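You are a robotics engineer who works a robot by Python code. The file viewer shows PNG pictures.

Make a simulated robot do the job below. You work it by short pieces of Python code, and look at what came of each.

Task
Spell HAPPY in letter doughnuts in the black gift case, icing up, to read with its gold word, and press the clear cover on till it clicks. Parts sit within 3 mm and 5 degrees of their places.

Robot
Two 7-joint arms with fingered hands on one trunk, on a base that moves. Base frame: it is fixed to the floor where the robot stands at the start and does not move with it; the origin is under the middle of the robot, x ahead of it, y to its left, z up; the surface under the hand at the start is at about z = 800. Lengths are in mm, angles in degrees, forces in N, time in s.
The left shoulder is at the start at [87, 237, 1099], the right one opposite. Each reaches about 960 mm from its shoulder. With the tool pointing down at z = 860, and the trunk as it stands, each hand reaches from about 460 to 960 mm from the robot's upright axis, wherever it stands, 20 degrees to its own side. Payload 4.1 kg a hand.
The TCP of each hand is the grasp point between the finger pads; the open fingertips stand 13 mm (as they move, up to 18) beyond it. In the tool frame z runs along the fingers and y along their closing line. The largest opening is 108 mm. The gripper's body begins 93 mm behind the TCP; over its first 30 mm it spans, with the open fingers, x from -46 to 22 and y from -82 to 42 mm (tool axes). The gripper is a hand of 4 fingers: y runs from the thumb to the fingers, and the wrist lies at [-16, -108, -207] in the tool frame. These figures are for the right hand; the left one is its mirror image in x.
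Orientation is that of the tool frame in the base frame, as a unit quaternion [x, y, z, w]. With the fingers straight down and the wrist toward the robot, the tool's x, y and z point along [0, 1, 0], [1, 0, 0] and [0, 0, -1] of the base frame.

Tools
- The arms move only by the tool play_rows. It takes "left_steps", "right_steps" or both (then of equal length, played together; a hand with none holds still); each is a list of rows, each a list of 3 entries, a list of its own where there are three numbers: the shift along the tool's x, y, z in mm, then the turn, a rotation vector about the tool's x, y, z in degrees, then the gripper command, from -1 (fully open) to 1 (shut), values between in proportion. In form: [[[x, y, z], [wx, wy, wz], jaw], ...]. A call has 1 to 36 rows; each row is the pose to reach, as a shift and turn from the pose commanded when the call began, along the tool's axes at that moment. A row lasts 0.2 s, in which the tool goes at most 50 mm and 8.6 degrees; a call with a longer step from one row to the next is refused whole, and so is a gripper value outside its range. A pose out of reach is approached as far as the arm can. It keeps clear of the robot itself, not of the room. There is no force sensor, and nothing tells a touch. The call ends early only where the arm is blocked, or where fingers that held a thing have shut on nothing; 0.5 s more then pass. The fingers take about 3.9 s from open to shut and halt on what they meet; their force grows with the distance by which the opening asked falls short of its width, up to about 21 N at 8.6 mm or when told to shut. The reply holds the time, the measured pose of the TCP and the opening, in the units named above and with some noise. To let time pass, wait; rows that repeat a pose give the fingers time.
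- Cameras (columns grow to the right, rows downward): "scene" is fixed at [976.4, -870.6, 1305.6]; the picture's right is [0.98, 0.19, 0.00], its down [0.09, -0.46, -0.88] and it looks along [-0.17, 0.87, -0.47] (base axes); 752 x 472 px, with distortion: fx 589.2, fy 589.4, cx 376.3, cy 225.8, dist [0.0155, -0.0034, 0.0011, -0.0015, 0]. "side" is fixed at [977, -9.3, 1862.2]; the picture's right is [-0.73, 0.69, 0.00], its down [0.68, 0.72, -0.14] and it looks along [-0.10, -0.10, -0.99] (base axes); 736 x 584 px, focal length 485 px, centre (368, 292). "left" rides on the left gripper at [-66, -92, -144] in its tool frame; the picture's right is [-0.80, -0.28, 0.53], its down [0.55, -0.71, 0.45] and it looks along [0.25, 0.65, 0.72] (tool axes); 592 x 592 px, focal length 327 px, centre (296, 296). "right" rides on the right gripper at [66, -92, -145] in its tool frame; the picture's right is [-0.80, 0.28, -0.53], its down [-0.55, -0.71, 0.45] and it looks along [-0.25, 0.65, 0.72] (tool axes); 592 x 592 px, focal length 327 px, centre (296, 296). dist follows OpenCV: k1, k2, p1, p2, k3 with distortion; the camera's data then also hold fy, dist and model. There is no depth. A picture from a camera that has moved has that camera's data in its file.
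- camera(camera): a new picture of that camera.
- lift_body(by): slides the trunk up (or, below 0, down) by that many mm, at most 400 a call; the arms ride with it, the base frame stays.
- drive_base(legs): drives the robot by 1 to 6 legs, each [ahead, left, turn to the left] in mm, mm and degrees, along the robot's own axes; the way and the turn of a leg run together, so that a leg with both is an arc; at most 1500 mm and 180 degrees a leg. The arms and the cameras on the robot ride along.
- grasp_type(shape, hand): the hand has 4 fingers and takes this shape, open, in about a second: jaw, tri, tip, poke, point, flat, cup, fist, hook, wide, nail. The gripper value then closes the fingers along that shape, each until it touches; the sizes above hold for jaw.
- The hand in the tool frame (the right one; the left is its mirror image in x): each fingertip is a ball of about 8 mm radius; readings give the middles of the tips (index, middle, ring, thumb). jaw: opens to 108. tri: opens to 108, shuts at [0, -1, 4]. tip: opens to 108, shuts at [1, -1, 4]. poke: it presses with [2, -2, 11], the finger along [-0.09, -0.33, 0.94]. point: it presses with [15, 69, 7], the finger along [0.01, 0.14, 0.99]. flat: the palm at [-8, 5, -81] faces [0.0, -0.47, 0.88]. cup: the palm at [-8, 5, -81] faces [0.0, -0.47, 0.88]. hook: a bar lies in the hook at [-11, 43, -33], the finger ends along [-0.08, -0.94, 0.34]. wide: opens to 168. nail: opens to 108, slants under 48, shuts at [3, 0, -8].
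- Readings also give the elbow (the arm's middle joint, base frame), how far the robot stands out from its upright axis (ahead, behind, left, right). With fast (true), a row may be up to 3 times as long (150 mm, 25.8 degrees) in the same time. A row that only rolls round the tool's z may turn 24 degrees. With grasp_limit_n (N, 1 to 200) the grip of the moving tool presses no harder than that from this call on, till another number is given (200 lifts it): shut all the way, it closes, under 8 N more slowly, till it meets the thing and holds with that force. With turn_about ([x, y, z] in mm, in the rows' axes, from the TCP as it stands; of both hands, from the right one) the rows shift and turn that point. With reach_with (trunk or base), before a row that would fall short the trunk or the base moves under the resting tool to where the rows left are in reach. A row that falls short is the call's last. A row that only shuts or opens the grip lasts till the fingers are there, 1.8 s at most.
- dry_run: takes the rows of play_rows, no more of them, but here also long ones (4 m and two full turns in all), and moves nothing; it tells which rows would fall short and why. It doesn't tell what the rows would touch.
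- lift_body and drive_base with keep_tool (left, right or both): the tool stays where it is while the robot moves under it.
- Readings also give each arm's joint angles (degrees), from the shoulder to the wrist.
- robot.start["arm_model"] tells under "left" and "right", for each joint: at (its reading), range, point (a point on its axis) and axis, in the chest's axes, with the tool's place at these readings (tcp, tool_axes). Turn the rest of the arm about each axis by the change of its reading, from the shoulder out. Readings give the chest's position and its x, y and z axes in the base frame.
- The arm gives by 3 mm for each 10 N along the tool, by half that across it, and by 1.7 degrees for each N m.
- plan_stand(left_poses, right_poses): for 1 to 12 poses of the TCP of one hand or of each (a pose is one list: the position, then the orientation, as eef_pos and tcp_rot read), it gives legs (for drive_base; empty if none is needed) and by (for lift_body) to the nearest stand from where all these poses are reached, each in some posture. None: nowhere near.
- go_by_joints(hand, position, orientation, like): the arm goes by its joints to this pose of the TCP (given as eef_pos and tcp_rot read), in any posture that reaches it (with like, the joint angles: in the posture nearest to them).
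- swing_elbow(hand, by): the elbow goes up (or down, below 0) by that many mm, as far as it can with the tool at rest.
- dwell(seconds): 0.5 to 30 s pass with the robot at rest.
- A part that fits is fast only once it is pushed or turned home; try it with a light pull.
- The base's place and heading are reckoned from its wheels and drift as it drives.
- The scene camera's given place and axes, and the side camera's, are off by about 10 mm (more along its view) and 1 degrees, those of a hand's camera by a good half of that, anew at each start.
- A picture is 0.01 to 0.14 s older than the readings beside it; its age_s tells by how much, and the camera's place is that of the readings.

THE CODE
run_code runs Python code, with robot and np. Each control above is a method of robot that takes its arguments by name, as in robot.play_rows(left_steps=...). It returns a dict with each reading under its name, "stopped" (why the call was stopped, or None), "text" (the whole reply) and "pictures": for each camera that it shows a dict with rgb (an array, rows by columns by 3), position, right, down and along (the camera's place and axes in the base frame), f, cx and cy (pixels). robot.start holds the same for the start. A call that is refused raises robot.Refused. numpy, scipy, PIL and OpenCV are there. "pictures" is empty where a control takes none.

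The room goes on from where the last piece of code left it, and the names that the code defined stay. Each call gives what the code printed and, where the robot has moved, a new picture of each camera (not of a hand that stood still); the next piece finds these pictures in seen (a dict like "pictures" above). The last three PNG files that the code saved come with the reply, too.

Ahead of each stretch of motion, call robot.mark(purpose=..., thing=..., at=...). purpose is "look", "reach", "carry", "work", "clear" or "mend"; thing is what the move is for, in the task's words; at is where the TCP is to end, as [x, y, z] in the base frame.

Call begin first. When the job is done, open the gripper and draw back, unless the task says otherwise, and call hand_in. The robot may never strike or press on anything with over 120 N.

Request:
begin()

```text
The code runs in /workdir/runs/start0.
t: 0.0
left_eef_pos: [525.7, 200.7, 982.4]
left_tcp_rot: [0.707, 0.707, -0.001, -0.001]
left_grip_width: 107.8
left_shape: jaw
left_fingertips: [[-9.3, 61.1, 4.0], [10.1, 62.1, 3.8], [28.2, 62.3, -0.4], [6.7, -60.6, 1.4]]
left_joint angles: [51.5, 52.5, -28.0, 144.3, 56.7, -115.3, 75.2]
left_elbow: [355.6, 488.4, 987.8]
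right_eef_pos: [556.5, -381.5, 1022.7]
right_tcp_rot: [0.707, 0.707, -0.001, 0.0]
right_grip_width: 108.2
right_shape: jaw
right_fingertips: [[9.3, 61.1, 4.1], [-10.2, 62.2, 3.8], [-27.9, 61.5, 0.2], [-6.5, -60.2, 1.6]]
right_joint angles: [37.2, 55.7, 4.2, 130.0, 60.5, -115.0, 41.8]
right_elbow: [289.0, -533.5, 958.6]
trunk travel left (down, up): [-598.0, 342.0]
robot x, y, heading: [1.7, -2.1, 0.1]
stands out: [638.0, 289.0, 570.0, 617.0]
chest position: [3.7, 0.0, 1090.2]
chest axes: [[1.0, 0.0, -0.0036], [0.0, 1.0, 0.0005], [0.0036, -0.0005, 1.0]]
at 0 s; pictures: scene, right, left, side
```

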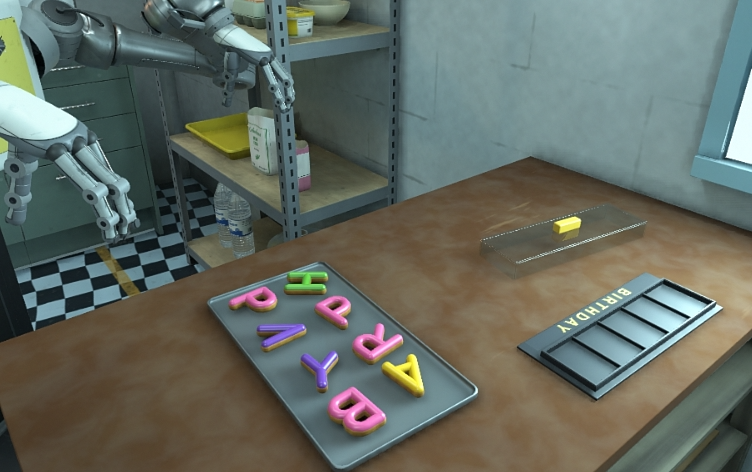

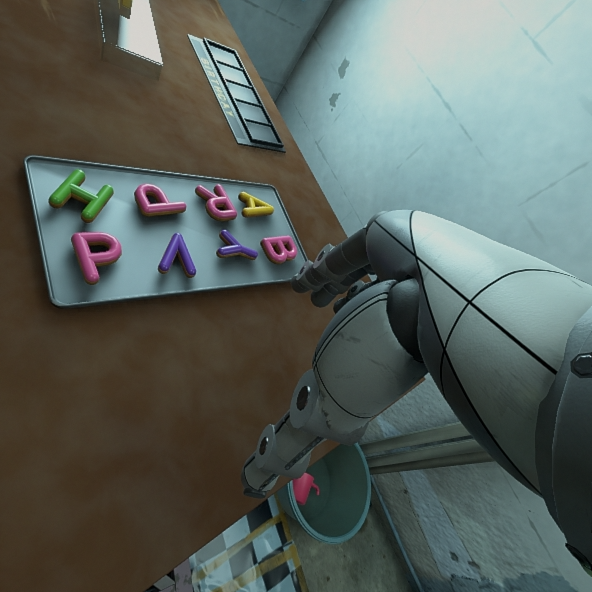

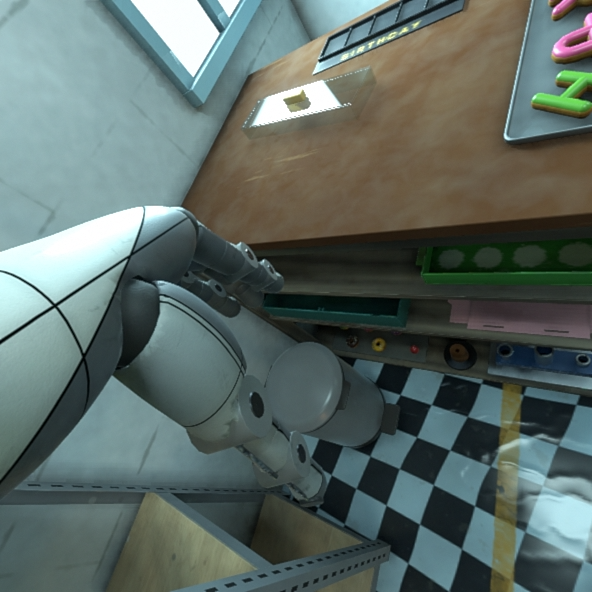

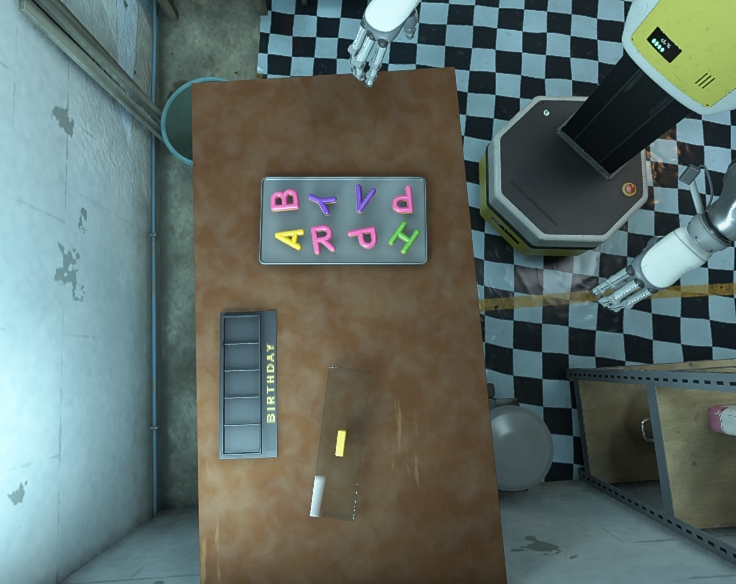

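```python
import cv2, json
from PIL import Image
S=robot.start
print({k:v for k,v in S.items() if k not in('pictures','text')})
for k,p in S['pictures'].items():
    print(k,{a:b for a,b in p.items() if a!='rgb'})
def crop(p,x0,y0,x1,y1,s,name):
    im=p['rgb'] if isinstance(p,dict) else p
    c=im[y0:y1,x0:x1]
    c=cv2.resize(c,None,fx=s,fy=s,interpolation=cv2.INTER_CUBIC)
    Image.fromarray(c).save(name)
P0=S['pictures']
crop(P0['side'],250,165,440,275,6,'a.png')
crop(P0['side'],205,295,395,530,5,'b.png')
crop(P0['scene'],195,250,495,472,4,'c.png')
```

```text
{'stopped': None, 't': 0.0, 'left_eef_pos': [525.7, 200.7, 982.4], 'left_tcp_rot': [0.707, 0.707, -0.001, -0.001], 'left_grip_width': 107.8, 'left_shape': 'jaw', 'left_fingertips': [[-9.3, 61.1, 4.0], [10.1, 62.1, 3.8], [28.2, 62.3, -0.4], [6.7, -60.6, 1.4]], 'left_joint angles': [51.5, 52.5, -28.0, 144.3, 56.7, -115.3, 75.2], 'left_elbow': [355.6, 488.4, 987.8], 'right_eef_pos': [556.5, -381.5, 1022.7], 'right_tcp_rot': [0.707, 0.707, -0.001, 0.0], 'right_grip_width': 108.2, 'right_shape': 'jaw', 'right_fingertips': [[9.3, 61.1, 4.1], [-10.2, 62.2, 3.8], [-27.9, 61.5, 0.2], [-6.5, -60.2, 1.6]], 'right_joint angles': [37.2, 55.7, 4.2, 130.0, 60.5, -115.0, 41.8], 'right_elbow': [289.0, -533.5, 958.6], 'trunk travel left (down, up)': [-598.0, 342.0], 'robot x, y, heading': [1.7, -2.1, 0.1], 'stands out': [638.0, 289.0, 570.0, 617.0], 'chest position': [3.7, 0.0, 1090.2], 'chest axes': [[1.0, 0.0, -0.0036], [0.0, 1.0, 0.0005], [0.0036, -0.0005, 1.0]], 'arm_model': {'left': {'at': [51.46, 52.46, -28.05, 144.31, 56.68, -115.32, 75.18], 'range': [[-66.0, 170.0], [-23.0, 147.0], [-147.0, 147.0], [2.0, 144.0], [-164.0, 164.0], [-115.0, 115.0], [-172.0, 172.0]], 'point': [[66.0, 166.2, 0.5], [83.0, 237.4, 8.3], [156.5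, 318.0, -27.7], [352.0, 489.7, -99.4], [375.2, 396.9, -44.5], [408.3, 217.5, 101.6], [441.7, 217.5, 57.9]], 'axis': [[0.0011, -0.9555, -0.295], [0.6203, -0.2308, 0.7496], [-0.6398, -0.7018, 0.3133], [0.1089, -0.4863, -0.867], [0.0757, 0.8737, -0.4805], [-0.7684, -0.256, -0.5865], [-0.6068, 0.0002, 0.7949]], 'slides': [False, False, False, False, False, False, False], 'tcp': [517.8, 201.2, -104.7], 'tool_axes': [[0.0, 1.0, -0.0003], [1.0, 0.0, 0.0062], [0.0062, -0.0003, -1.0]]}, 'right': {'at': [37.23, 55.67, 4.16, 130.0, 60.47, -115.04, 41.79], 'range': [[-66.0, 170.0], [-23.0, 147.0], [-147.0, 147.0], [2.0, 144.0], [-164.0, 164.0], [-115.0, 115.0], [-172.0, 172.0]], 'point': [[66.0, -165.1, 0.6], [79.2, -237.4, 4.9], [133.7, -326.9, -42.1], [285.2, -531.3, -131.9], [341.8, -483.6, -50.3], [439.2, -396.6, 143.6], [472.6, -396.6, 99.9]], 'axis': [[-0.0011, -0.9552, 0.296], [-0.7941, -0.1791, -0.5808], [0.4751, -0.7788, -0.4095], [-0.4356, -0.6125, 0.6596], [0.2802, 0.6041, 0.746], [0.5297, -0.7454, 0.4047], [0.6067, -0.0005, -0.7949]], 'slides': [False, False, False, False, False, False, False], 'tcp': [548.7, -380.5, -62.7], 'tool_axes': [[0.0001, 1.0, -0.0006], [1.0, -0.0001, 0.0062], [0.0062, -0.0006, -1.0]]}}}
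scene {'position': array([ 976.4, -870.6, 1305.6]), 'right': array([0.9821, 0.1882, 0.    ]), 'down': array([ 0.0885, -0.4619, -0.8825]), 'along': array([-0.1661,  0.8667, -0.4703]), 'f': 589.2, 'cx': 376.3, 'cy': 225.8, 'fy': 589.4, 'dist': array([ 0.0155, -0.0034,  0.0011, -0.0015,  0.    ]), 'model': 'radial', 'age_s': 0.057}
right {'position': array([ 465.3, -316. , 1166.7]), 'right': array([ 0.2836, -0.7974,  0.5328]), 'down': array([-0.7065, -0.5494, -0.4462]), 'along': array([ 0.6484, -0.2499, -0.7191]), 'f': 326.8, 'cx': 296.0, 'cy': 296.0, 'age_s': 0.016}
left {'position': array([ 433.5,  133.1, 1126.5]), 'right': array([-0.2833, -0.7969, -0.5336]), 'down': array([-0.7061,  0.5498, -0.4463]), 'along': array([ 0.649 ,  0.2504, -0.7184]), 'f': 326.8, 'cx': 296.0, 'cy': 296.0, 'age_s': 0.027}
side {'position': array([ 977. ,   -9.3, 1862.2]), 'right': array([-0.7272,  0.6864,  0.    ]), 'down': array([ 0.6792,  0.7197, -0.1439]), 'along': array([-0.0987, -0.1046, -0.9896]), 'f': 485.1, 'cx': 368.0, 'cy': 292.0, 'age_s': 0.083}
at 0 s; pictures: a.png, b.png, c.png
```

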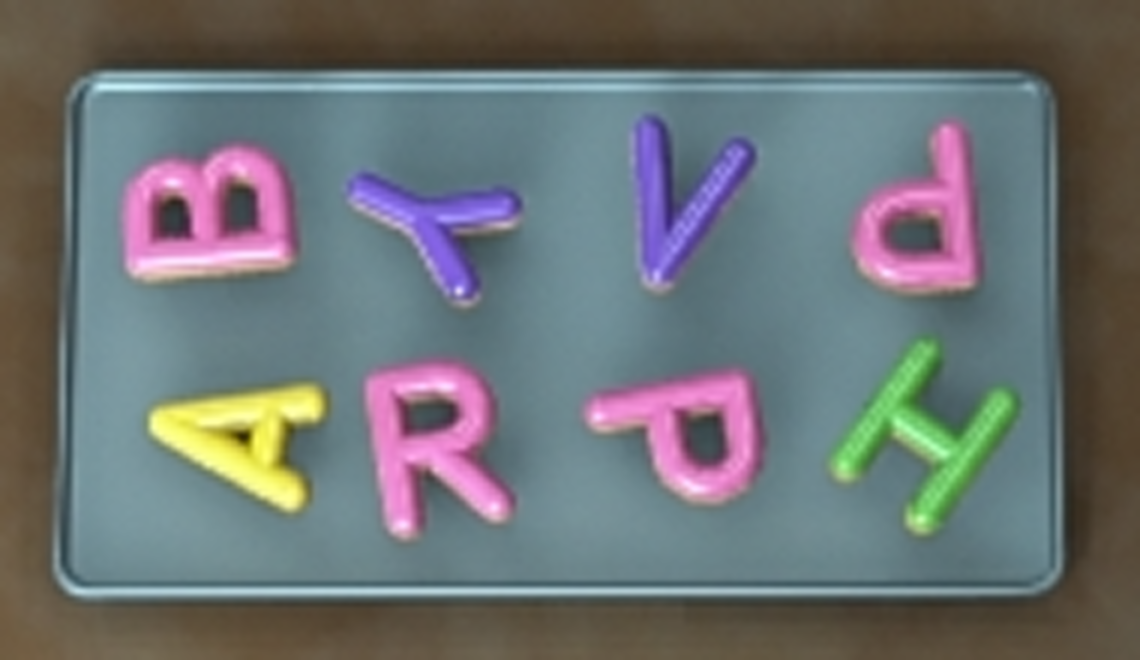

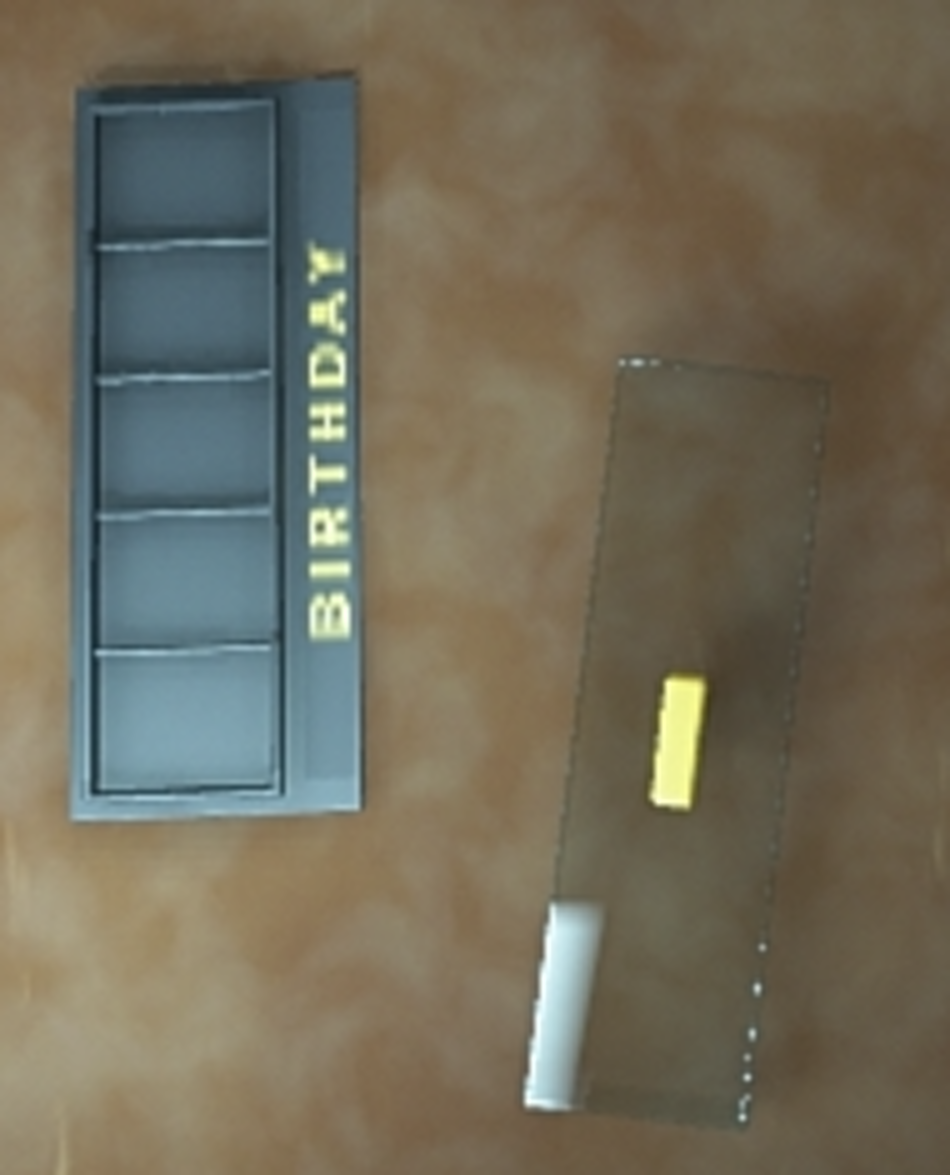

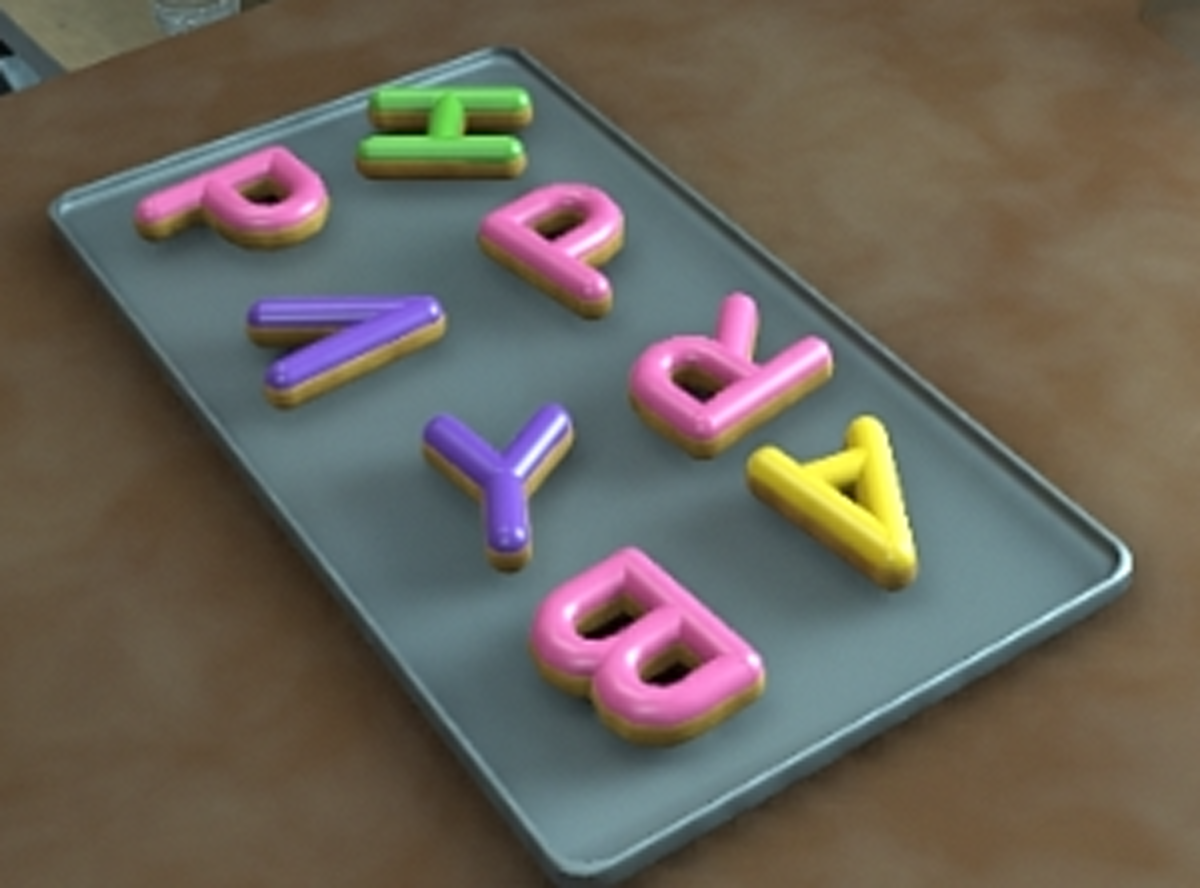

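```python
from scipy.spatial.transform import Rotation as R
def ray(p,u,v):
    x=(u-p['cx'])/p['f']; y=(v-p['cy'])/p.get('fy',p['f'])
    if 'dist' in p and p['dist'] is not None:
        K=np.array([[p['f'],0,p['cx']],[0,p.get('fy',p['f']),p['cy']],[0,0,1.]])
        x,y=cv2.undistortPoints(np.array([[[u,v]]],float),K,np.array(p['dist'],float))[0,0]
    d=x*np.array(p['right'])+y*np.array(p['down'])+np.array(p['along'])
    return np.array(p['position'],float),d/np.linalg.norm(d)
def onz(p,u,v,z):
    o,d=ray(p,u,v); return o+d*(z-o[2])/d[2]
def proj(p,X):
    X=np.atleast_2d(np.array(X,float))-np.array(p['position'])
    z=X@np.array(p['along']); x=X@np.array(p['right'])/z; y=X@np.array(p['down'])/z
    if 'dist' in p and p['dist'] is not None:
        k1,k2,p1,p2,k3=p['dist']; r2=x*x+y*y; g=1+k1*r2+k2*r2**2+k3*r2**3
        x,y=x*g+2*p1*x*y+p2*(r2+2*x*x), y*g+p1*(r2+2*y*y)+2*p2*x*y
    return np.stack([p['cx']+p['f']*x,p['cy']+p.get('fy',p['f'])*y],-1)
def tri(obs):
    A=np.zeros((3,3));b=np.zeros(3);rs=[ray(*o) for o in obs]
    for o,d in rs:
        M=np.eye(3)-np.outer(d,d);A+=M;b+=M@o
    X=np.linalg.solve(A,b)
    return X,[round(float(np.linalg.norm(np.cross(X-o,d))),1) for o,d in rs]
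np.set_printoptions(precision=2,suppress=True,linewidth=160)
crop(P0['scene'],470,190,740,410,5,'a.png')
crop(P0['right'],0,0,330,320,4,'b.png')
crop(P0['left'],230,0,592,160,4,'c.png')
for nm,(u,v) in dict(tabR_top=(454,68),tabR_bot=(507,583),tabL_top=(192,83),tabL_bot=(200,583),trayc=(343,220),casec=(248,385),knob=(341,443),H=(404,238),A=(290,239),P1=(362,237),P2=(403,200),Y=(322,203)).items():
    print(nm,onz(P0['side'],u,v,800))
```

```text
tabR_top [ 354.23 -372.02  800.  ]
tabR_bot [1076.08  507.83  800.  ]
tabL_top [ 831.01 -769.31  800.  ]
tabL_bot [1530.43   78.98  800.  ]
trayc [ 799.24 -280.04  800.  ]
casec [1197.76 -151.76  800.  ]
knob [1134.31   74.1   800.  ]
H [ 727.95 -155.25  800.  ]
A [ 915.94 -329.53  800.  ]
P1 [ 795.06 -221.77  800.  ]
P2 [ 667.96 -220.75  800.  ]
Y [ 806.78 -342.04  800.  ]
at 0 s; pictures: a.png, b.png, c.png
```

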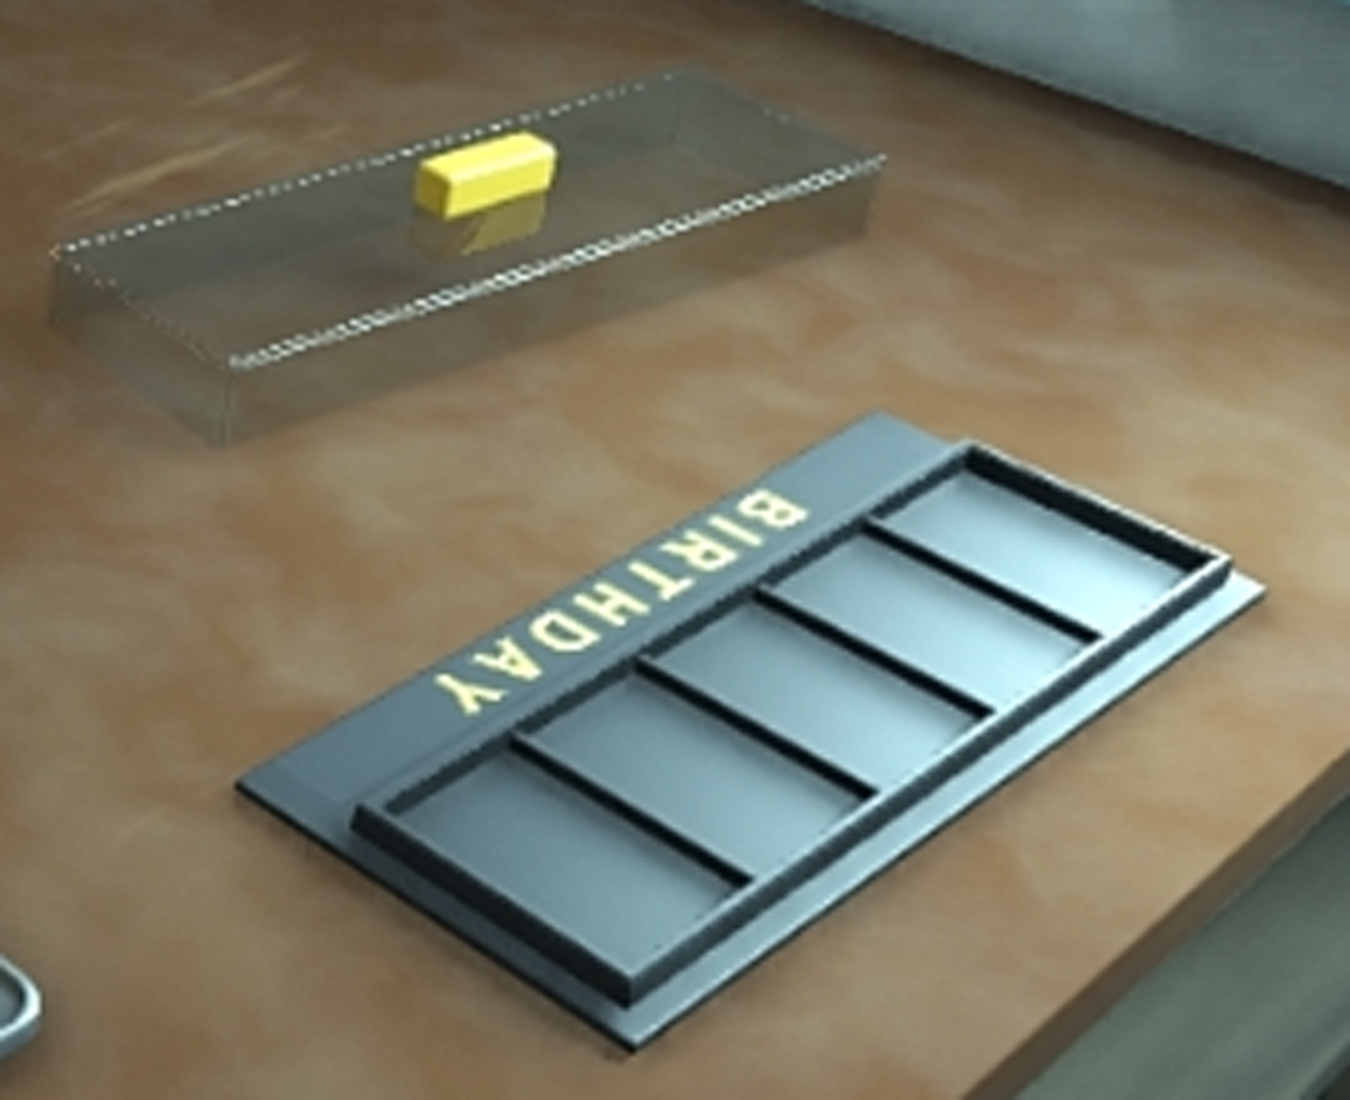

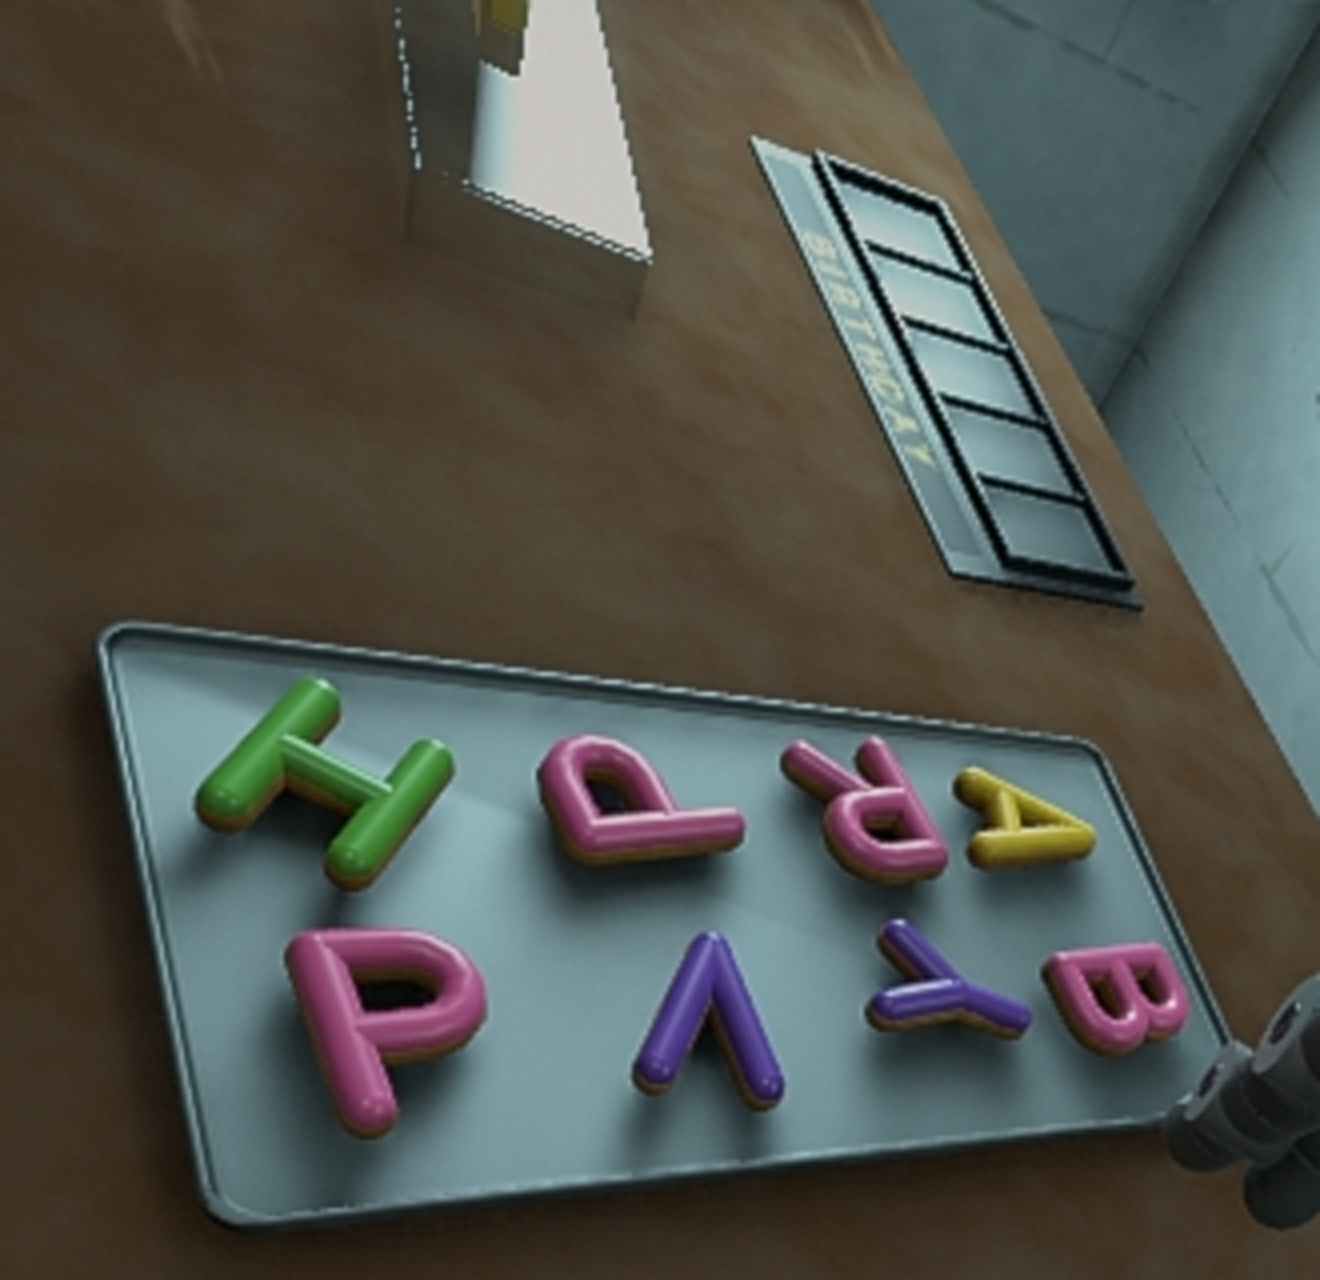

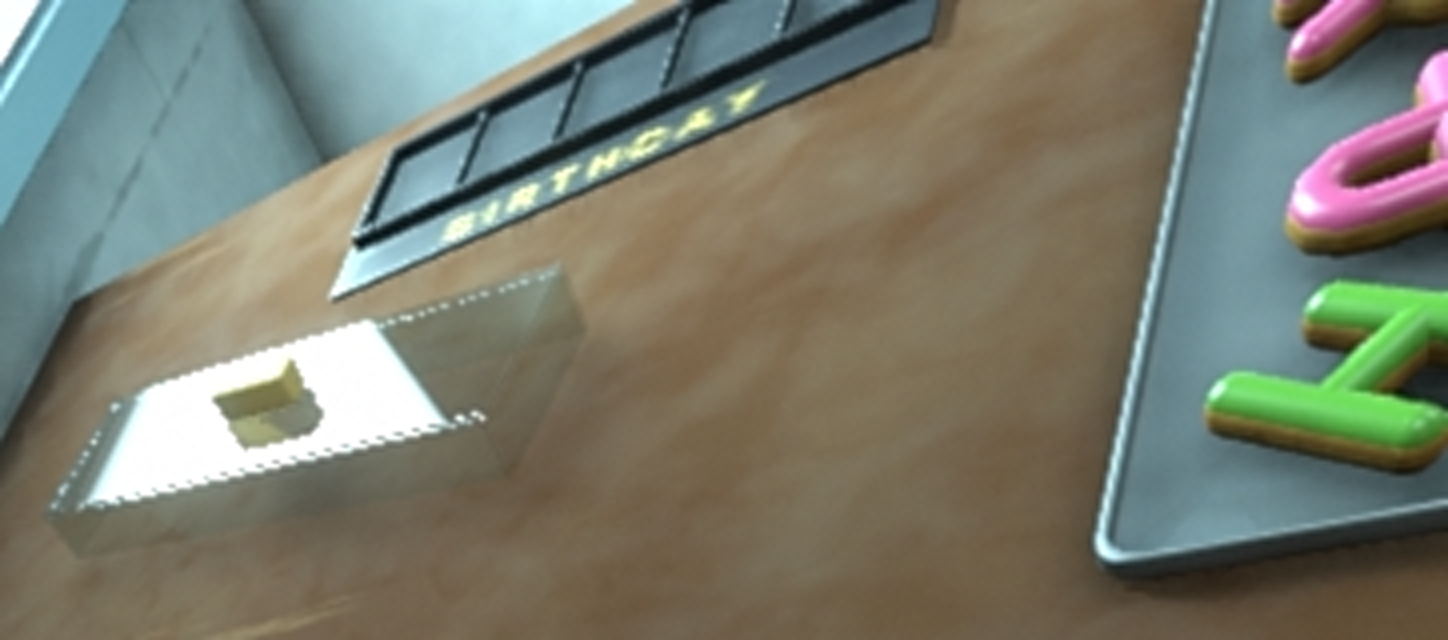

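```python
from scipy.optimize import least_squares
def grab(cam,n=6):
    ps=[robot.camera(camera=cam)['pictures'][cam] for i in range(n)]
    p=dict(ps[0]); p['rgb']=np.mean([q['rgb'].astype(float) for q in ps],0).round().astype(np.uint8)
    for k in('position','right','down','along'): p[k]=np.mean([q[k] for q in ps],0)
    return p
A0={c:grab(c) for c in('scene','side','left','right')}
def corr(p,c):
    q=dict(p); M=np.array([p['right'],p['down'],p['along']]).T
    U,_,Vt=np.linalg.svd(M); M=U@Vt
    q['position']=np.array(p['position'])+M@np.array(c[:3])
    M2=M@R.from_rotvec(np.radians(c[3:6])).as_matrix()
    q['right'],q['down'],q['along']=M2.T
    return q
def cv(o,s,d): return {k:(o[0]+v[0]/s,o[1]+v[1]/s) for k,v in d.items()}
O={}
O['scene']=cv((470,190),5,dict(bNR=(236,786),bFR=(635,1043),bFL=(1267,589),bNL=(877,409),rNR=(356,806),rFR=(631,982),rFL=(1231,558),rNL=(968,441),cNR=(52,250),cFR=(234,366),cFL=(886,158),cNL=(685,68),dNR=(50,322),dFR=(224,447),dFL=(866,234)))
O['scene'].update(cv((195,250),4,dict(H1=(385,105),H2=(517,103),H3=(372,152),H4=(511,151),P2f=(152,210),P1f=(595,288),Ys=(509,535),Ya=(438,431),Yb=(557,418),Aa=(897,552),Al=(866,432),Ar=(767,463),Vt=(428,308))))
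O['side']=cv((205,295),5,dict(bNR=(357,74),bFR=(77,88),bFL=(71,821),bNL=(363,811),rNR=(277,98),rFR=(93,104),rFL=(90,799),rNL=(281,795),cFR=(620,358),cNR=(830,380),cNL=(748,1128),cFL=(525,1106)))
O['side'].update(cv((250,165),6,dict(H1=(1003,402),H2=(921,516),H3=(928,352),H4=(846,465),P2f=(949,137),P1f=(601,411),Ys=(362,186),Ya=(505,203),Yb=(462,285),Aa=(166,422),Al=(292,496),Ar=(311,399),Vt=(657,273))))
O['right']=cv((0,0),4,dict(bNL=(750,136),bNR=(951,572),bFR=(1143,604),rNL=(817,150),rFL=(942,199),rFR=(1133,580),rNR=(1008,559),cNR=(417,168),cFR=(652,260),dNR=(408,238),dFR=(637,320),H1=(222,797),H2=(317,700),H3=(350,853),H4=(434,757),P2f=(370,1104),P1f=(728,824),Ys=(1017,1014),Ya=(884,1002),Yb=(895,933),Aa=(1082,835),Al=(968,780),Ar=(984,845),Vt=(711,950)))
O['left']=cv((230,0),4,dict(bNL=(331,298),bNR=(934,38),cNL=(50,513),cFL=(118,402),cFR=(562,264),cNR=(484,414),dNL=(76,558),dNR=(508,473),dFR=(586,328),H2=(1232,394),H4=(1329,303),H1=(1420,425)))
names=sorted({k for c in O for k in O[c] if sum(k in O[d] for d in O)>=2})
X0=np.array([tri([(A0[c],*O[c][k]) for c in O if k in O[c]])[0] for k in names])
cams=list(O)
def res(x):
    C=x[:24].reshape(4,6);X=x[24:].reshape(-1,3);r=[]
    for i,c in enumerate(cams):
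        q=corr(A0[c],C[i]); ks=[j for j,k in enumerate(names) if k in O[c]]
        r.append(((proj(q,X[ks])-np.array([O[c][names[j]] for j in ks]))/0.5).ravel())
        s=1 if c in('scene','side') else .55
        r.append(C[i]/(s*np.array([6,6,10,.6,.6,.6])))
    return np.concatenate(r)
sol=least_squares(res,np.r_[np.zeros(24),X0.ravel()],loss='soft_l1')
C0=dict(zip(cams,sol.x[:24].reshape(4,6)));XB=dict(zip(names,sol.x[24:].reshape(-1,3)))
print(C0, np.sqrt(np.mean(sol.fun**2)))
for k in names: print(k,XB[k])
for a,b in [('bNR','bNL'),('bFR','bFL'),('bNR','bFR'),('bNL','bFL'),('rNR','rNL'),('rFR','rFL'),('rNR','rFR'),('rNL','rFL'),('cNR','cNL'),('cFR','cFL'),('cNR','cFR'),('cNL','cFL'),('H1','H2'),('H3','H4'),('H1','H3'),('H2','H4'),('Al','Ar'),('Ya','Yb')]:
    d=XB[b]-XB[a];print(a,b,round(np.linalg.norm(d),1),round(np.degrees(np.arctan2(d[1],d[0])),1))
crop(A0['right'],35,155,205,295,7,'a.png')
crop(A0['scene'],290,310,440,445,8,'b.png')
```

```text
{'scene': array([ 0.67,  6.67,  6.4 ,  0.99,  0.15, -0.1 ]), 'side': array([ 0.91,  5.21,  6.12, -0.24,  0.33,  0.84]), 'right': array([  4.32,  -2.97, -13.23,   0.13,   0.11,  -0.23]), 'left': array([ 2.02,  2.04, -0.77,  0.28, -0.03,  0.14])} 0.6571569023606344
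Aa [ 928.6  -337.77  812.56]
Al [ 912.71 -285.66  811.88]
Ar [ 884.44 -306.66  812.63]
H1 [ 702.88 -128.38  812.93]
H2 [ 753.48 -118.96  811.79]
H3 [ 709.71 -161.41  813.37]
H4 [ 760.43 -152.38  811.92]
P1f [ 811.14 -229.66  812.29]
P2f [ 644.96 -214.7   813.1 ]
Vt [ 759.2  -253.01  813.2 ]
Ya [ 781.15 -310.98  812.91]
Yb [ 815.18 -298.74  812.59]
Ys [ 815.32 -353.14  813.43]
bFL [1341.93  -73.39  800.48]
bFR [1135.19 -301.14  799.89]
bNL [1251.51    8.77  800.97]
bNR [1045.1  -220.31  798.38]
cFL [1274.81  137.59  829.63]
cFR [1044.95  -51.    828.36]
cNL [1216.97  204.34  829.93]
cNR [987.54  16.56 828.56]
dFR [1045.62  -50.55  798.7 ]
dNR [989.01  17.64 799.41]
rFL [1329.1   -73.51  809.74]
rFR [1134.39 -289.33  807.76]
rNL [1270.27  -19.73  809.43]
rNR [1074.15 -235.73  807.73]
bNR bNL 308.4 48.0
bFR bFL 307.6 47.8
bNR bFR 121.0 -41.9
bNL bFL 122.2 -42.3
rNR rNL 291.7 47.8
rFR rFL 290.7 47.9
rNR rFR 80.6 -41.7
rNL rFL 79.7 -42.4
cNR cNL 296.5 39.3
cFR cFL 297.3 39.4
cNR cFR 88.7 -49.6
cNL cFL 88.3 -49.1
H1 H2 51.5 10.6
H3 H4 51.5 10.1
H1 H3 33.7 -78.3
H2 H4 34.1 -78.3
Al Ar 35.2 -143.4
Ya Yb 36.2 19.8
at 0 s; pictures: a.png, b.png
```

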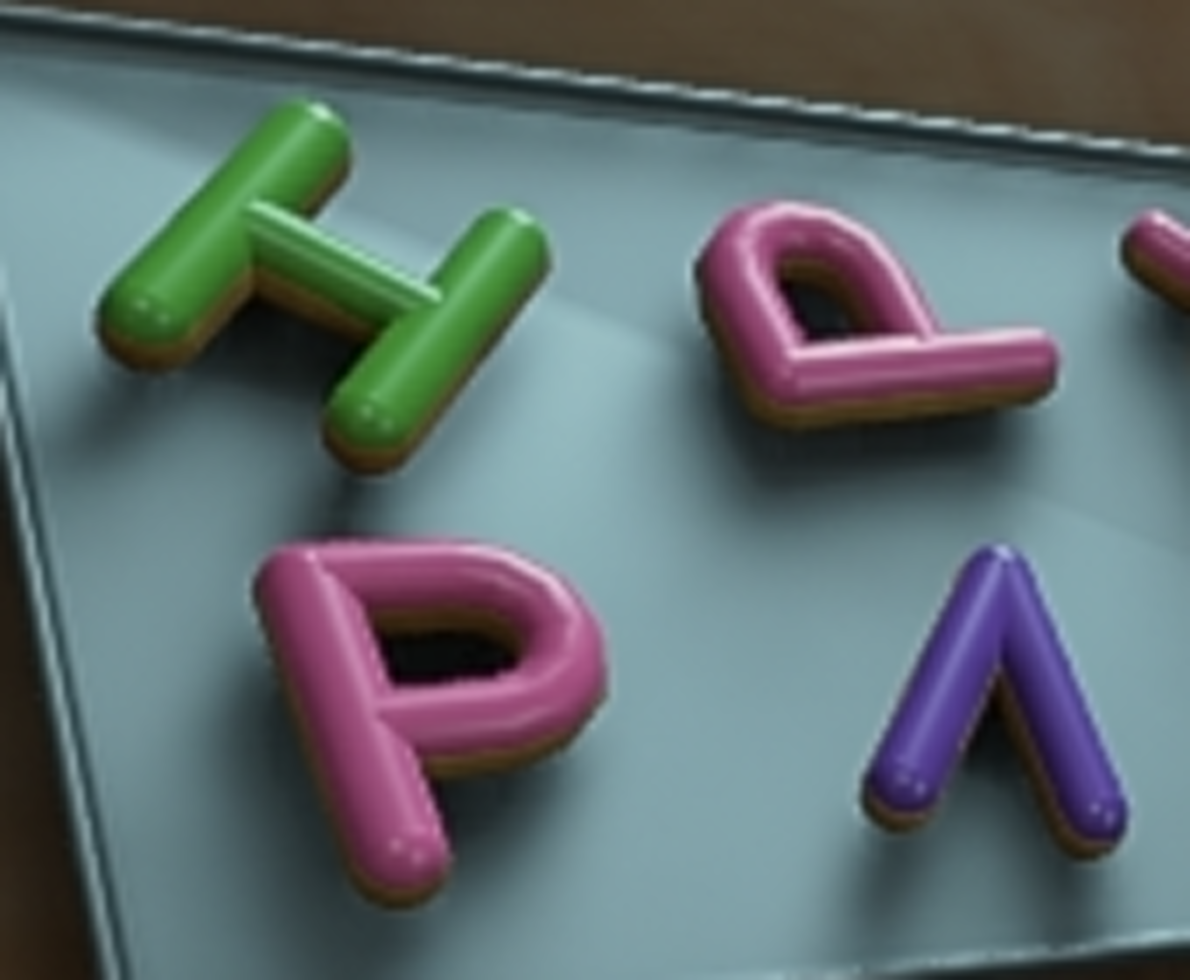

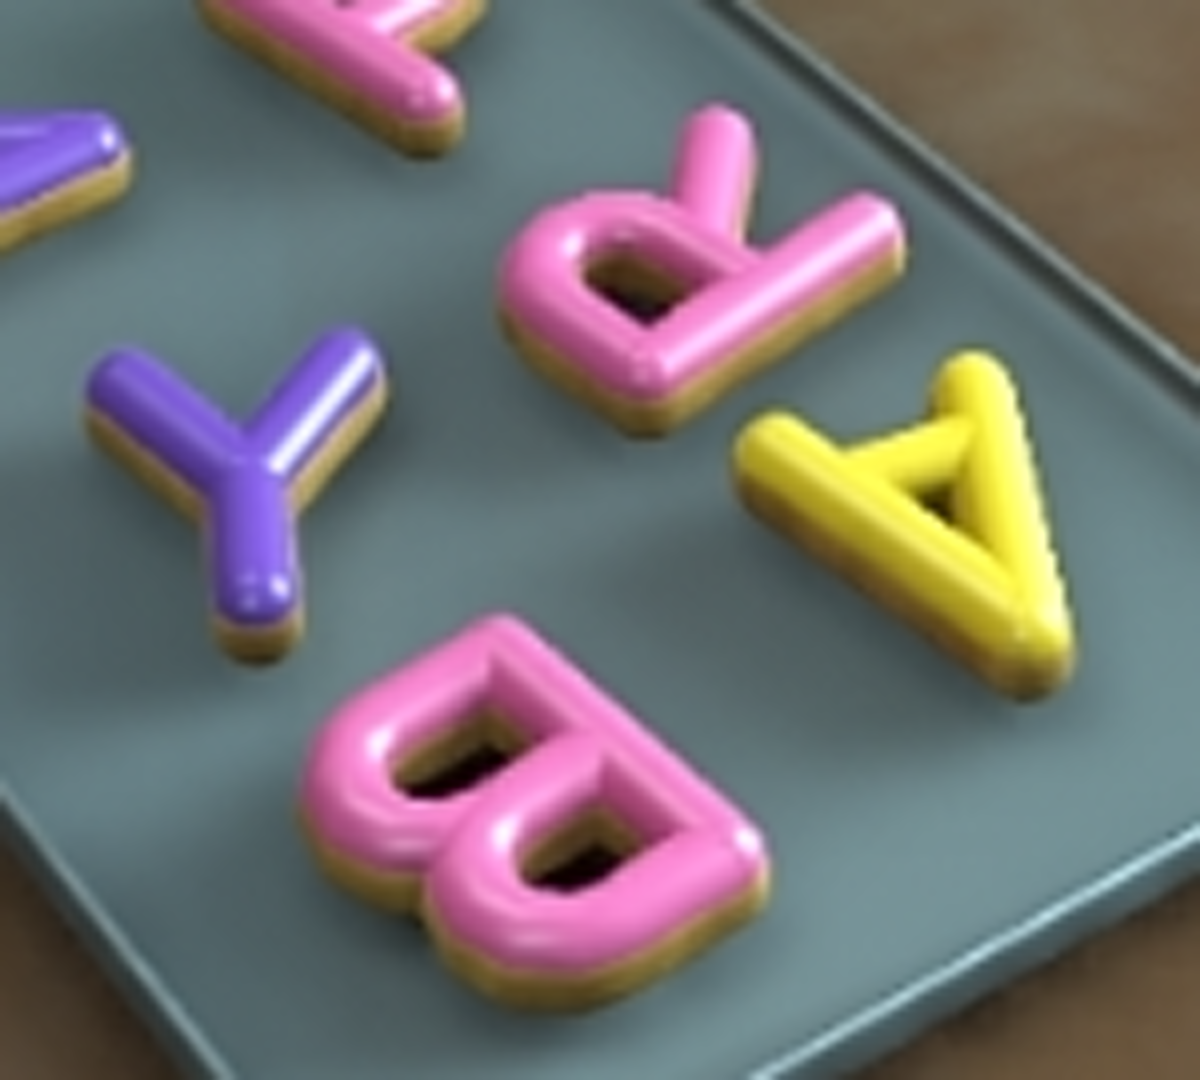

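```python
K={c:corr(A0[c],C0[c]) for c in A0}
crop(A0['side'],440,0,736,300,4,'a.png')
crop(A0['side'],440,280,736,584,4,'b.png')
crop(A0['left'],0,200,592,592,2.4,'c.png')
e=[onz(K['side'],u,v,798) for u,v in[(454,68),(507,583)]]
d=(e[1]-e[0])[:2];d/=np.linalg.norm(d);Tt=d;Tn=np.array([d[1],-d[0]])
print(Tn,Tt,np.degrees(np.arctan2(Tn[1],Tn[0])))
nt=lambda X:np.array([np.array(X)[:2]@Tn,np.array(X)[:2]@Tt])
print([nt(x) for x in e])
for k in XB: print(k,nt(XB[k]))
print('post',onz(K['side'],570,372,0),nt(onz(K['side'],570,372,0)),onz(K['left'],389,548,0),nt(onz(K['left'],389,548,0)))
```

```text
[ 0.76 -0.65] [0.65 0.76] -40.192237292066366
[array([497.62, -38.51]), array([ 497.62, 1094.37])]
Aa [927.33 341.26]
Al [881.56 370.81]
Ar [873.51 336.53]
H1 [619.77 355.54]
H2 [652.34 395.39]
H3 [646.3  334.72]
H4 [679.22 374.35]
P1f [767.83 348.04]
P2f [631.24 252.22]
Vt [743.22 296.68]
Ya [797.4  266.56]
Yb [815.5  297.88]
Ys [850.71 256.41]
bFL [1072.44  809.96]
bFR [1061.5   502.57]
bNL [950.35 814.37]
bNR [940.52 506.17]
cFL [885.01 927.81]
cFR [831.14 635.4 ]
cNL [797.75 941.47]
cNR [743.68 649.96]
dFR [831.35 636.18]
dNR [744.1  651.73]
rFL [1062.72  801.59]
rFR [1053.26  511.07]
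rNL [983.07 804.7 ]
rNR [972.66 513.14]
post [457.3  562.71   0.  ] [-13.83 724.96] [458.84 547.71   0.  ] [ -2.96 714.5 ]
at 0 s; pictures: a.png, b.png, c.png
```

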